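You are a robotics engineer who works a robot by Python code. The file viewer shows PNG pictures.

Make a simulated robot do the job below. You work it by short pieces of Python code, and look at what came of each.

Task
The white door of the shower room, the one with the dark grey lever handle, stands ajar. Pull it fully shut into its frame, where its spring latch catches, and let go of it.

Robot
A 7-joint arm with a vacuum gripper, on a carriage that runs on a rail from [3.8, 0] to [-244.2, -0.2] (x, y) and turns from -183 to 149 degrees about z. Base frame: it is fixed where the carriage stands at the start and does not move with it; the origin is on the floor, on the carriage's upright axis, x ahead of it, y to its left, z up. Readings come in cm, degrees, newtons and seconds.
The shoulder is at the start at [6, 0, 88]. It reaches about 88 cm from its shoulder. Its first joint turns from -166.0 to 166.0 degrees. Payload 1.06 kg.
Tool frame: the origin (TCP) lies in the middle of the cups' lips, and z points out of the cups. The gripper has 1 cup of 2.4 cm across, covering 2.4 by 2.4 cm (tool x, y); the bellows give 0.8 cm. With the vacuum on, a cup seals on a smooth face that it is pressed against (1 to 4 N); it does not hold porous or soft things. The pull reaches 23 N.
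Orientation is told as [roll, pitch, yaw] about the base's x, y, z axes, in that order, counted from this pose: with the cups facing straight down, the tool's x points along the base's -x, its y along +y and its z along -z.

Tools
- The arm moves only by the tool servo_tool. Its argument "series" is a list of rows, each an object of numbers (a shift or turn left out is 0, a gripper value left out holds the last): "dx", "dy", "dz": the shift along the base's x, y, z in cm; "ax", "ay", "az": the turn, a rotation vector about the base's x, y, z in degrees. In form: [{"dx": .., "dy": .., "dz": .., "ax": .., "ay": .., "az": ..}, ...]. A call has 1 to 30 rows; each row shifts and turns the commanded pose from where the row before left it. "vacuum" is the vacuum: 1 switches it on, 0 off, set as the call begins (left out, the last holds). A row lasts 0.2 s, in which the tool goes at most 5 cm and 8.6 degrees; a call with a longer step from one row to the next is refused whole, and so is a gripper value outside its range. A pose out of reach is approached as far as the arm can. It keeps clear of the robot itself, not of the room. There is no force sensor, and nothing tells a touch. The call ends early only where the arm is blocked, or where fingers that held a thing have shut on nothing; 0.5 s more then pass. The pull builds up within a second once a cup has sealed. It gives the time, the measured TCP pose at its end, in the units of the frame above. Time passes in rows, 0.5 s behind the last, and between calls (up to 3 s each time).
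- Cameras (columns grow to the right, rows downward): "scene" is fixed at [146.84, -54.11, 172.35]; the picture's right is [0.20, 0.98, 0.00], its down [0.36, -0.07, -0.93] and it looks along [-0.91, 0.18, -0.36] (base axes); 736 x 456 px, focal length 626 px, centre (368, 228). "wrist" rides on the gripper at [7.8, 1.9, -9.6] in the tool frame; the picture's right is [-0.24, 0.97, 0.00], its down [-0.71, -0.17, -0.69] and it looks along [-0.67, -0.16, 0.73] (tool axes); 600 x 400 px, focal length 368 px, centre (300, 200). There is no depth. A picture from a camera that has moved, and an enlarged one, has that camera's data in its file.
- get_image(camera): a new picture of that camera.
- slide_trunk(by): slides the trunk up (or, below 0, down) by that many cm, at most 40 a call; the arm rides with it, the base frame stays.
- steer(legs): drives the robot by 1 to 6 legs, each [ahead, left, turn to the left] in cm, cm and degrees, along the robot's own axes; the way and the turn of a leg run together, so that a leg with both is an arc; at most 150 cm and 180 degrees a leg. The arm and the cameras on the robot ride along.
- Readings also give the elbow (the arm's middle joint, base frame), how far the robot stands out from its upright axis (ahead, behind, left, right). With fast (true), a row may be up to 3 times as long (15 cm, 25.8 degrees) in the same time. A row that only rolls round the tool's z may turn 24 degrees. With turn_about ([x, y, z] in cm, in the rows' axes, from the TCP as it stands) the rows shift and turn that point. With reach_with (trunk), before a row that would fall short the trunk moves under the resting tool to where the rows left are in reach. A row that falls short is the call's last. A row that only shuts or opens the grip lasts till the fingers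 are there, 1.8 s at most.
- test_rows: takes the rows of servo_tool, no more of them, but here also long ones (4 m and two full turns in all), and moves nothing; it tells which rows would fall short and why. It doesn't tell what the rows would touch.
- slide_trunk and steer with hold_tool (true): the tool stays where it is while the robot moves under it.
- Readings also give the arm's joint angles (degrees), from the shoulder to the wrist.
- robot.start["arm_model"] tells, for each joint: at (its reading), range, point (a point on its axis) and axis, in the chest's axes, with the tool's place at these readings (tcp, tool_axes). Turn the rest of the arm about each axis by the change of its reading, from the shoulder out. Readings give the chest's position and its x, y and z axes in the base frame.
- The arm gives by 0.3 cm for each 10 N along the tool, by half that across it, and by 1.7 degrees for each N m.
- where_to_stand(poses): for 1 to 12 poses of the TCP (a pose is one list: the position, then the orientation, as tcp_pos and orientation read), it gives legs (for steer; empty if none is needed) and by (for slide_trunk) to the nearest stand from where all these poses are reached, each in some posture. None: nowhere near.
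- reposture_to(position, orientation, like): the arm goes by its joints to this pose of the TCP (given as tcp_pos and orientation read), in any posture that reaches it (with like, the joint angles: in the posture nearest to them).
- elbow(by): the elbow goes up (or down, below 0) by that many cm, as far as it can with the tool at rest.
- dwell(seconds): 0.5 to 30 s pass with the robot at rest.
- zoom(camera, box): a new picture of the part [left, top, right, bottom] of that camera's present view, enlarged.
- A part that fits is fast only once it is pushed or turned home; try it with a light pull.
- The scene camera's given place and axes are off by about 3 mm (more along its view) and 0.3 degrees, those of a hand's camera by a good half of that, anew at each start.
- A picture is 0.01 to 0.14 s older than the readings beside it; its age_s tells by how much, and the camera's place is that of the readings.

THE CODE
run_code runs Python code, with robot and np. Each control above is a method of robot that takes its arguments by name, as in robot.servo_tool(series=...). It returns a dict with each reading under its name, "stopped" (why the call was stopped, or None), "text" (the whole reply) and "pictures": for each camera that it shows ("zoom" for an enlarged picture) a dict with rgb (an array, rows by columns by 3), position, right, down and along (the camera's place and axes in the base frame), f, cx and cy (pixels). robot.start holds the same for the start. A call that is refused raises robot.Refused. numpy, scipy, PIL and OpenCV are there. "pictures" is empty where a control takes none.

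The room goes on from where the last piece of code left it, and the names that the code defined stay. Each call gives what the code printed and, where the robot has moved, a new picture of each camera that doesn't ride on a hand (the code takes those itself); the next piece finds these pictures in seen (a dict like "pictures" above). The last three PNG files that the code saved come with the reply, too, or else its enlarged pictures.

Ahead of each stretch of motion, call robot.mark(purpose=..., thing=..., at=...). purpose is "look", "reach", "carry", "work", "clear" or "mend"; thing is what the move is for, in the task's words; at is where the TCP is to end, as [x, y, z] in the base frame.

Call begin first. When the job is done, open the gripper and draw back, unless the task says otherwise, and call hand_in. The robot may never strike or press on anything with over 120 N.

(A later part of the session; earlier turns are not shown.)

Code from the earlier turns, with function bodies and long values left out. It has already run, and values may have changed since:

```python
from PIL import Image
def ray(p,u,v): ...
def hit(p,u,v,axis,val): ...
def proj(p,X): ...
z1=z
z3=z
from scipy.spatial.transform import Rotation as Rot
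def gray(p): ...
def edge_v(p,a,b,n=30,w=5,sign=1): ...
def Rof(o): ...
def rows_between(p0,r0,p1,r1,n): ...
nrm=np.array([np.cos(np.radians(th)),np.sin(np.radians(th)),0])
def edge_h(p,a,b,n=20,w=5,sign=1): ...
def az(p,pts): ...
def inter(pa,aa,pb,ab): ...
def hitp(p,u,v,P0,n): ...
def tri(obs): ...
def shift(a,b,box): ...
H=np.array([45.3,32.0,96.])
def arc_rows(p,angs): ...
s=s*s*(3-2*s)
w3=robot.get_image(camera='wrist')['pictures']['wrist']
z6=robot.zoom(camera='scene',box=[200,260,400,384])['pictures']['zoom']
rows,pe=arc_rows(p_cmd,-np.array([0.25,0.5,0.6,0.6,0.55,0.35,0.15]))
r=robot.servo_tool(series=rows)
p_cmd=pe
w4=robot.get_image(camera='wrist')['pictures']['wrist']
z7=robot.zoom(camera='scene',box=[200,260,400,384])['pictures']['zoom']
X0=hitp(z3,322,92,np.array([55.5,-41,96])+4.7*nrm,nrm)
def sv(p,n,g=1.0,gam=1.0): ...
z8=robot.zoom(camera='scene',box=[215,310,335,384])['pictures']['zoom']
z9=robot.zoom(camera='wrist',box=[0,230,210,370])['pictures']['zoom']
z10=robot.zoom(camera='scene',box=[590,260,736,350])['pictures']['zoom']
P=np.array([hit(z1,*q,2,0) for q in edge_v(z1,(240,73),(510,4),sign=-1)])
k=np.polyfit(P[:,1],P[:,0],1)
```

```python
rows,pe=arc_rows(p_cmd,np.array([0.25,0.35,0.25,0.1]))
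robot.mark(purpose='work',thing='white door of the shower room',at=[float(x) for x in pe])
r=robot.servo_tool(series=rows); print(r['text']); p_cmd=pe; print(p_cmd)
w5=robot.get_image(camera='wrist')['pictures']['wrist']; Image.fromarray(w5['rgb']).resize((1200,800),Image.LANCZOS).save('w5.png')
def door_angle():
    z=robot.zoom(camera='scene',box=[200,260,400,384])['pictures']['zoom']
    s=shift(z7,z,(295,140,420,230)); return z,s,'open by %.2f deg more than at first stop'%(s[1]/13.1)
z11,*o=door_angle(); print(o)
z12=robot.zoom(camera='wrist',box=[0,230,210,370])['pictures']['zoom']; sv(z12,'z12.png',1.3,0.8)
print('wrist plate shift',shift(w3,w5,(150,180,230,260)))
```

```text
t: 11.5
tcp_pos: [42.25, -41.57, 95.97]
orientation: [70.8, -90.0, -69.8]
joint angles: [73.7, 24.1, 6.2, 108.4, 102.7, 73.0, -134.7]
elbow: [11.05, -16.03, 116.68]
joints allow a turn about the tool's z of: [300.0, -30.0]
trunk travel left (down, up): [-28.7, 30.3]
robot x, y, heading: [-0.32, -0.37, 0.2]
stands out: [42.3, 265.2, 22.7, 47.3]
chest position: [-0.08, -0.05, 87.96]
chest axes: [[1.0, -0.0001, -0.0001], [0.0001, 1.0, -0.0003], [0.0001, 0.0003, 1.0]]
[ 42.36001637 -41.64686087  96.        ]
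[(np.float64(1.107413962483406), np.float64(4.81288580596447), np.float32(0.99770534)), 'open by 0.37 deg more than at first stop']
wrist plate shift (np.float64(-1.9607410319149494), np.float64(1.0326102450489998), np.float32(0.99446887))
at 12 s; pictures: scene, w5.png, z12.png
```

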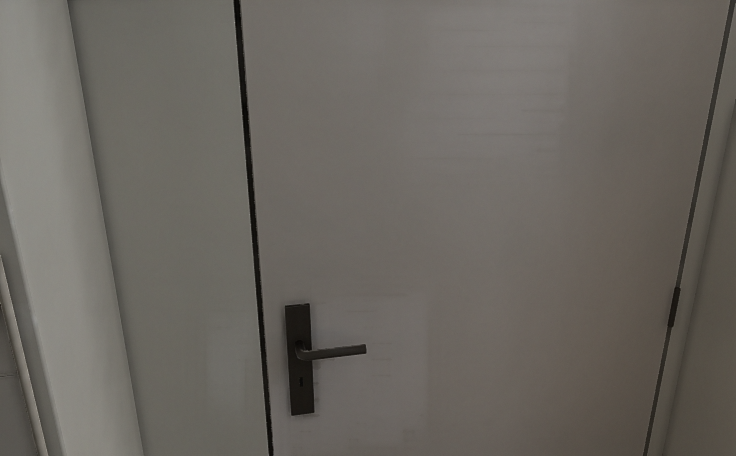

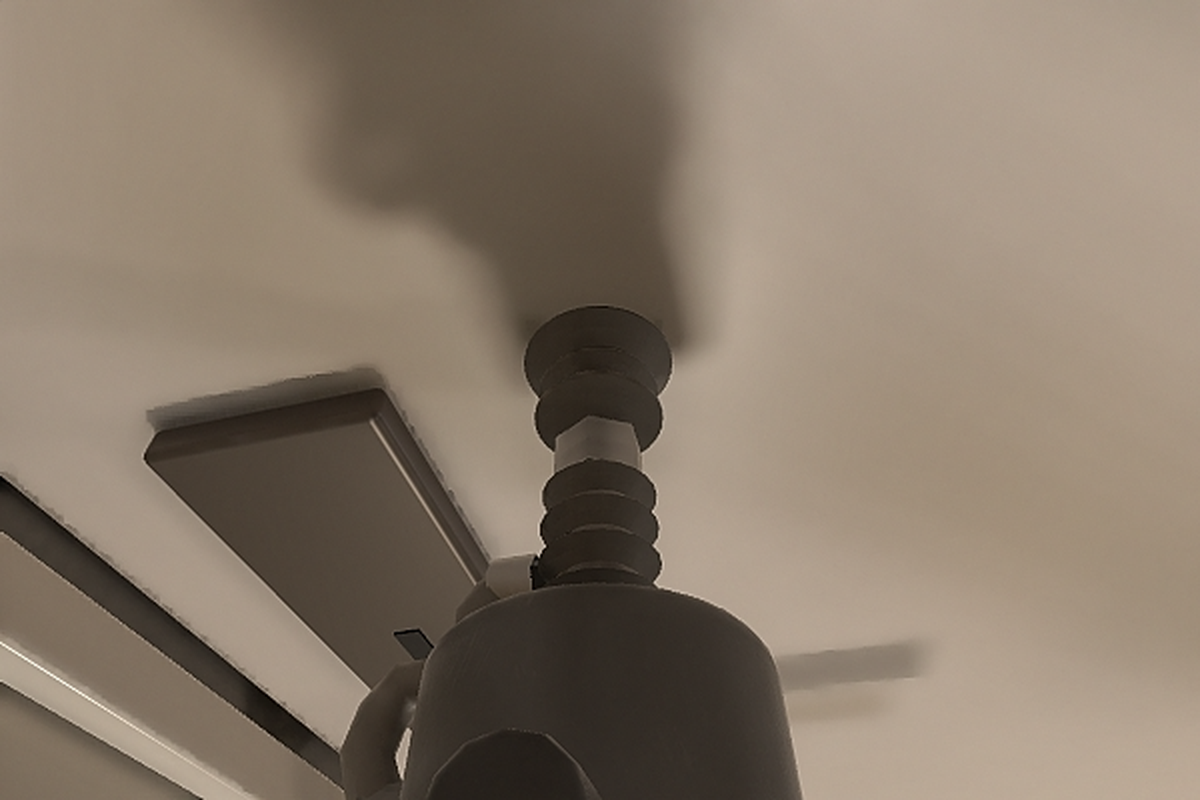

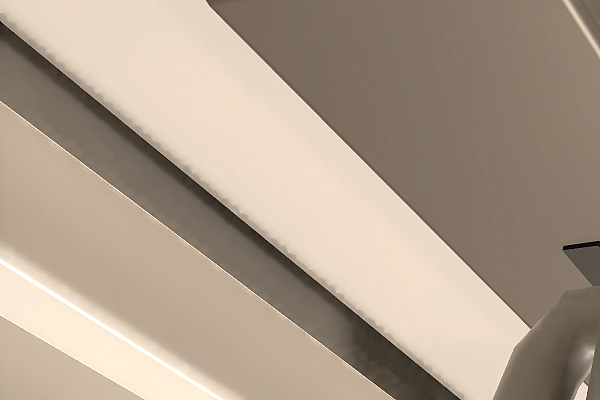

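```python
rows,pe=arc_rows(p_cmd,np.array([0.18,0.22,0.15]))
robot.mark(purpose='work',thing='white door of the shower room',at=[float(x) for x in pe])
r=robot.servo_tool(series=rows); print(r['text']); p_cmd=pe; print(p_cmd)
w6=robot.get_image(camera='wrist')['pictures']['wrist']; Image.fromarray(w6['rgb']).resize((1200,800),Image.LANCZOS).save('w6.png')
z13,*o=door_angle(); print(o)
z14=robot.zoom(camera='wrist',box=[0,260,210,400])['pictures']['zoom']; sv(z14,'z14.png',1.3,0.8)
print('wrist plate shift',shift(w3,w6,(150,180,230,260)))
```

```text
t: 12.3
tcp_pos: [42.66, -41.69, 96.17]
orientation: [61.0, -90.0, -59.6]
joint angles: [73.4, 24.6, 6.3, 107.6, 102.5, 72.8, -134.4]
elbow: [11.36, -16.58, 116.7]
joints allow a turn about the tool's z of: [300.0, -40.0]
trunk travel left (down, up): [-28.7, 30.3]
robot x, y, heading: [-0.33, -0.37, 0.2]
stands out: [42.7, 265.2, 22.7, 47.5]
chest position: [-0.02, -0.02, 87.99]
chest axes: [[1.0, -0.0002, 0.0006], [0.0002, 1.0, -0.0006], [-0.0006, 0.0006, 1.0]]
[ 43.06710008 -41.67168912  96.        ]
[(np.float64(2.0316239185631275), np.float64(8.74308842420578), np.float32(0.9966978)), 'open by 0.67 deg more than at first stop']
wrist plate shift (np.float64(-2.035501804202795), np.float64(1.9531892351806164), np.float32(0.99443024))
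at 12 s; pictures: scene, w6.png, z14.png
```

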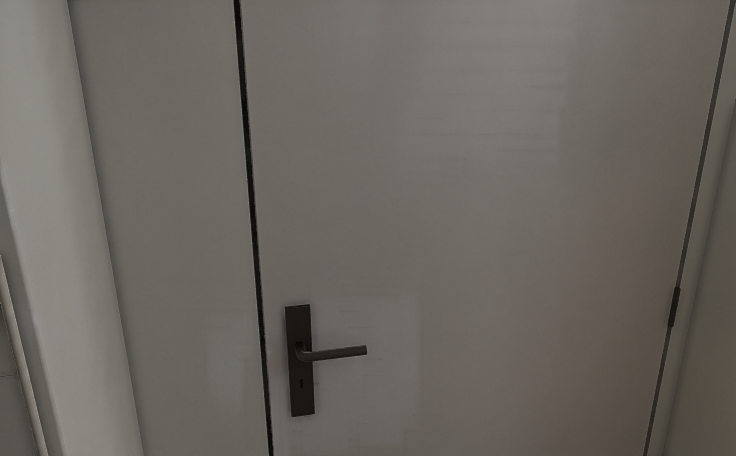

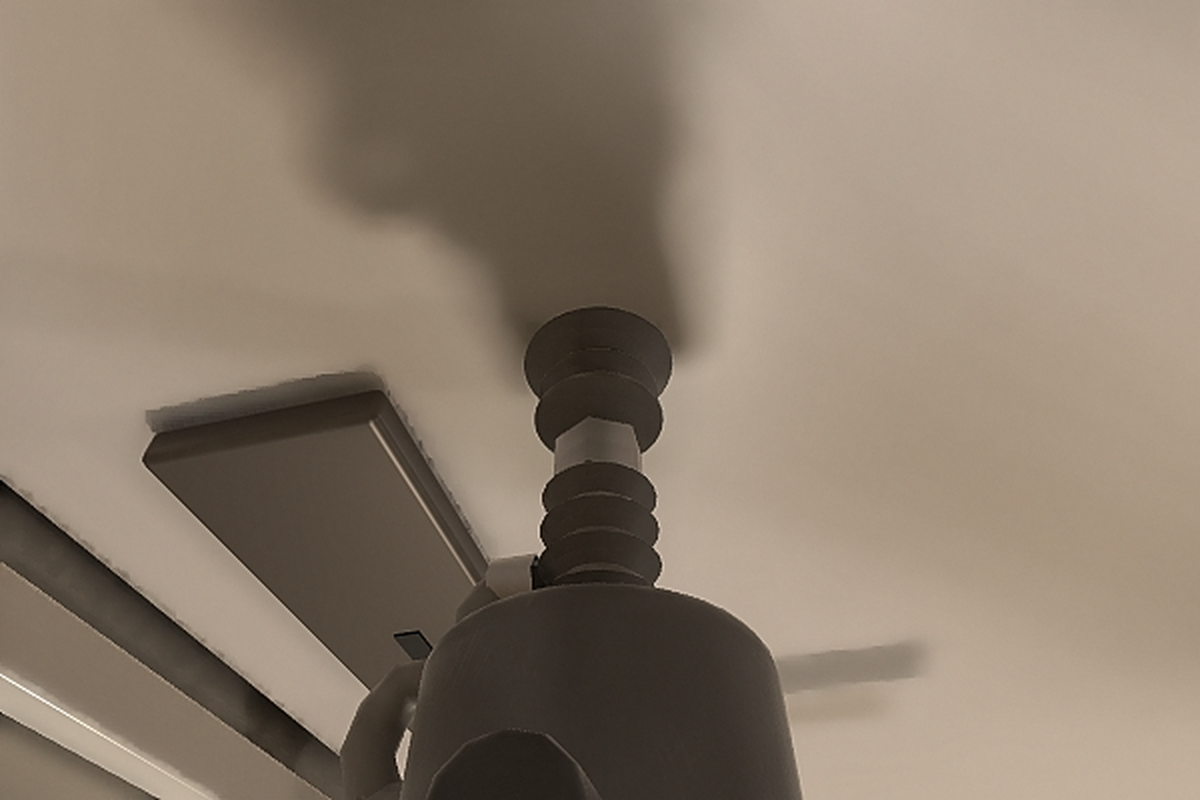

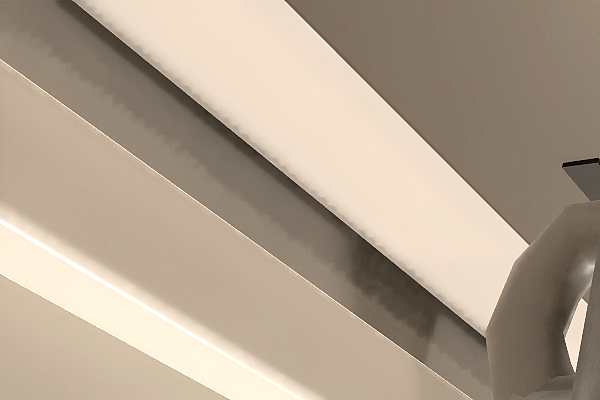

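```python
r=robot.dwell(seconds=1.0); print(r['text'])
z15,*o=door_angle(); print(o)
```

```text
t: 13.3
tcp_pos: [42.66, -41.55, 96.08]
orientation: [64.7, -89.9, -63.2]
joint angles: [73.3, 24.6, 6.3, 107.5, 102.6, 72.8, -134.4]
elbow: [11.36, -16.58, 116.7]
trunk travel left (down, up): [-28.7, 30.3]
robot x, y, heading: [-0.32, -0.37, 0.2]
stands out: [42.7, 265.2, 22.7, 47.5]
chest position: [0.01, -0.03, 87.99]
chest axes: [[1.0, 0.0, 0.0005], [0.0, 1.0, -0.0005], [-0.0005, 0.0005, 1.0]]
[(np.float64(2.0277900621294975), np.float64(8.738886147737503), np.float32(0.9966759)), 'open by 0.67 deg more than at first stop']
at 13 s; pictures: scene, 041_zoom.png
```

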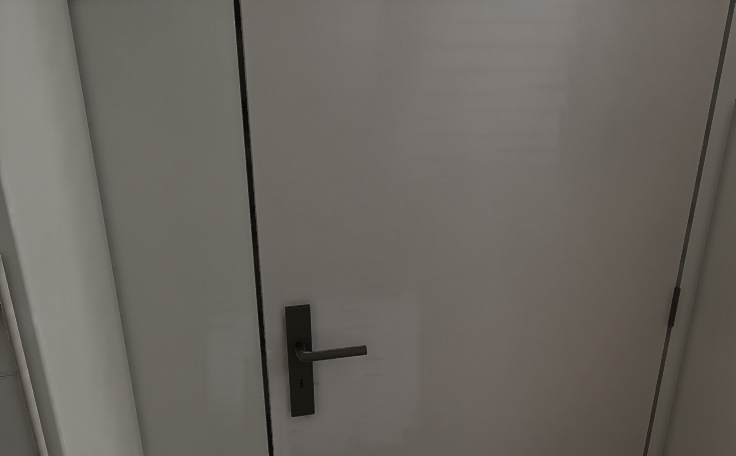

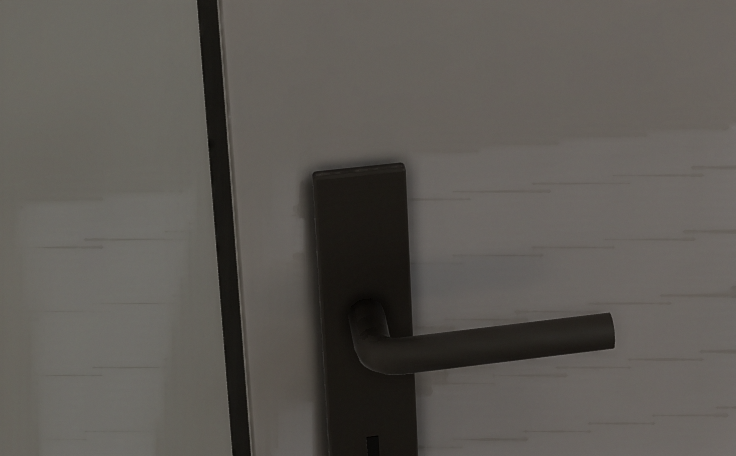

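```python
rows,pe=arc_rows(p_cmd,-np.array([0.2,0.35,0.3,0.2,0.08]))
robot.mark(purpose='work',thing='white door of the shower room',at=[float(x) for x in pe])
r=robot.servo_tool(series=rows); print(r['text']); p_cmd=pe; print(p_cmd)
z16,*o=door_angle(); print(o)
w7=robot.get_image(camera='wrist')['pictures']['wrist']; Image.fromarray(w7['rgb']).resize((1200,800),Image.LANCZOS).save('w7.png')
```

```text
t: 14.4
tcp_pos: [41.8, -41.5, 96.0]
orientation: [58.3, -90.0, -57.9]
joint angles: [74.0, 23.6, 5.9, 109.1, 102.9, 73.2, -134.9]
elbow: [11.25, -15.72, 117.08]
joints allow a turn about the tool's z of: [300.0, -30.0]
trunk travel left (down, up): [-28.7, 30.3]
robot x, y, heading: [-0.31, -0.37, 0.2]
stands out: [41.8, 265.2, 22.7, 47.1]
chest position: [-0.0, -0.03, 87.96]
chest axes: [[1.0, 0.0002, -0.0006], [-0.0002, 1.0, -0.0002], [0.0006, 0.0002, 1.0]]
[ 41.61465922 -41.6133268   96.        ]
[(np.float64(0.007801208179444075), np.float64(-0.0024745254777371883), np.float32(0.99989647)), 'open by -0.00 deg more than at first stop']
at 14 s; pictures: scene, w7.png
```

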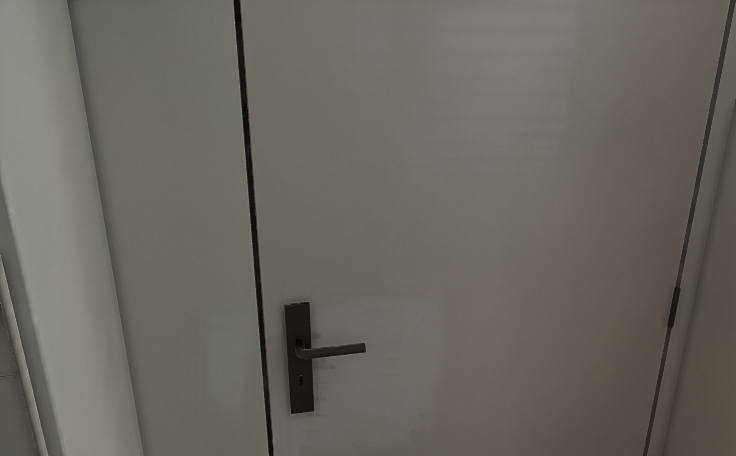

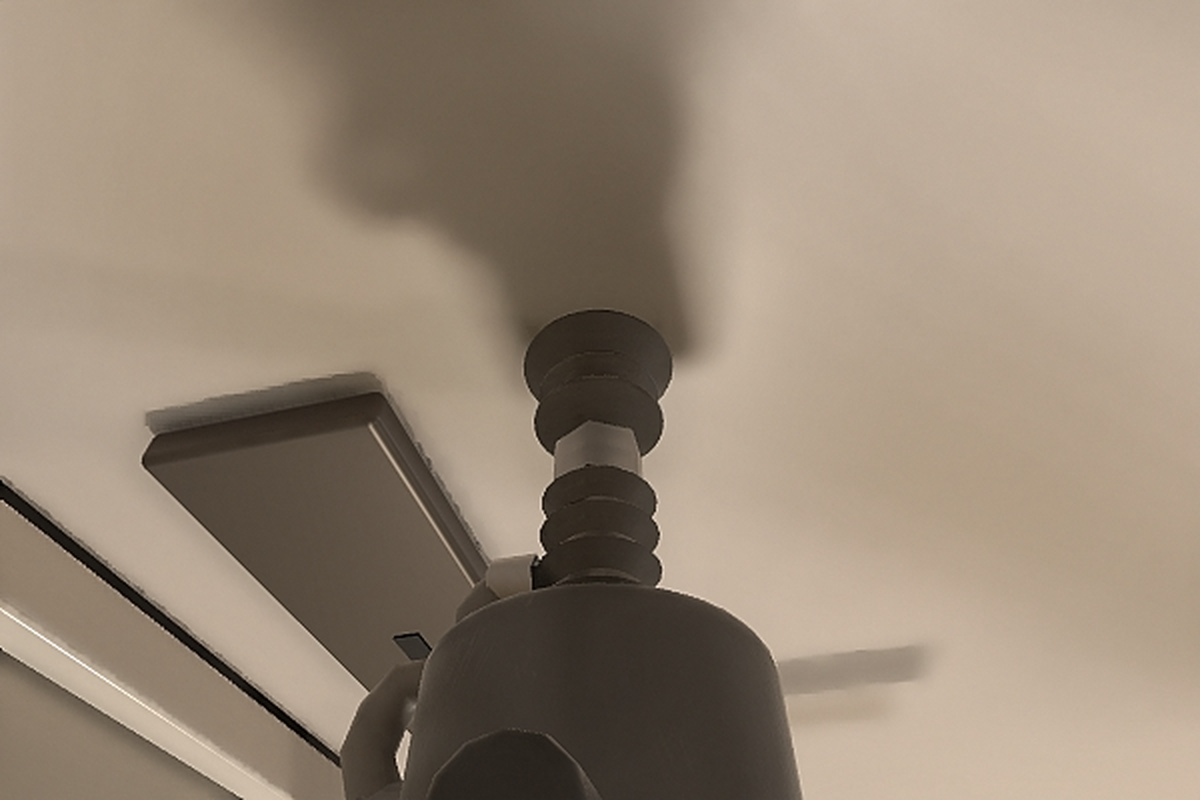

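```python
steps=[0.08,0.1,0.15,0.6,1.6,2.6,3.2,3.2,2.5,1.5,0.5]
rows=[dict(dx=-s) for s in steps]
t=robot.test_rows(series=rows)['text']; print(t)
if 'every row' in t:
    pe=p_cmd-np.array([sum(steps),0,0])
    robot.mark(purpose='clear',thing='white door of the shower room',at=[float(x) for x in pe])
    r=robot.servo_tool(series=rows,vacuum=0); print(r['text']); p_cmd=pe; print(p_cmd)
    z17,*o=door_angle(); print(o)
    w8=robot.get_image(camera='wrist')['pictures']['wrist']; Image.fromarray(w8['rgb']).resize((1200,800),Image.LANCZOS).save('w8.png')
```

```text
every row is in reach
t: 17.5
tcp_pos: [25.44, -41.86, 96.15]
orientation: [43.6, -90.0, -43.2]
joint angles: [86.7, 19.6, -4.2, 115.3, 90.2, 91.7, -134.8]
elbow: [6.46, -14.48, 117.92]
joints allow a turn about the tool's z of: [300.0, -30.0]
trunk travel left (down, up): [-28.7, 30.3]
robot x, y, heading: [-0.32, -0.37, 0.2]
stands out: [25.6, 265.2, 22.7, 47.2]
chest position: [-0.05, -0.04, 87.96]
chest axes: [[1.0, 0.0, 0.0], [0.0, 1.0, 0.0], [0.0, 0.0, 1.0]]
[ 25.58465922 -41.6133268   96.        ]
[(np.float64(0.009395288303494453), np.float64(-0.008923894725739956), np.float32(0.9999003)), 'open by -0.00 deg more than at first stop']
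at 18 s; pictures: scene, w8.png
```

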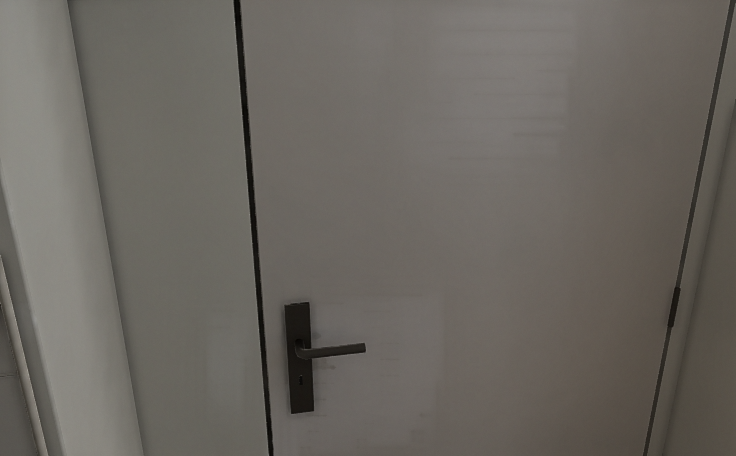

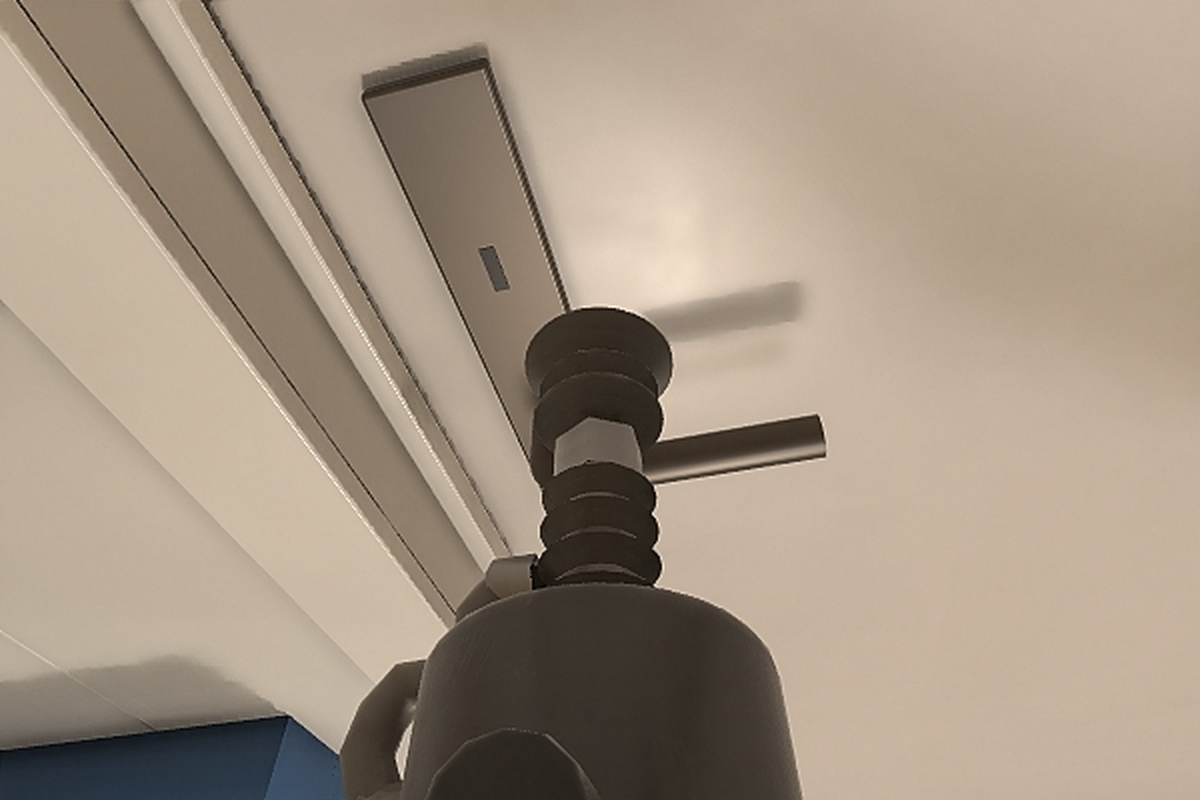

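Request:
hand_in()

```text
Handed in.
```

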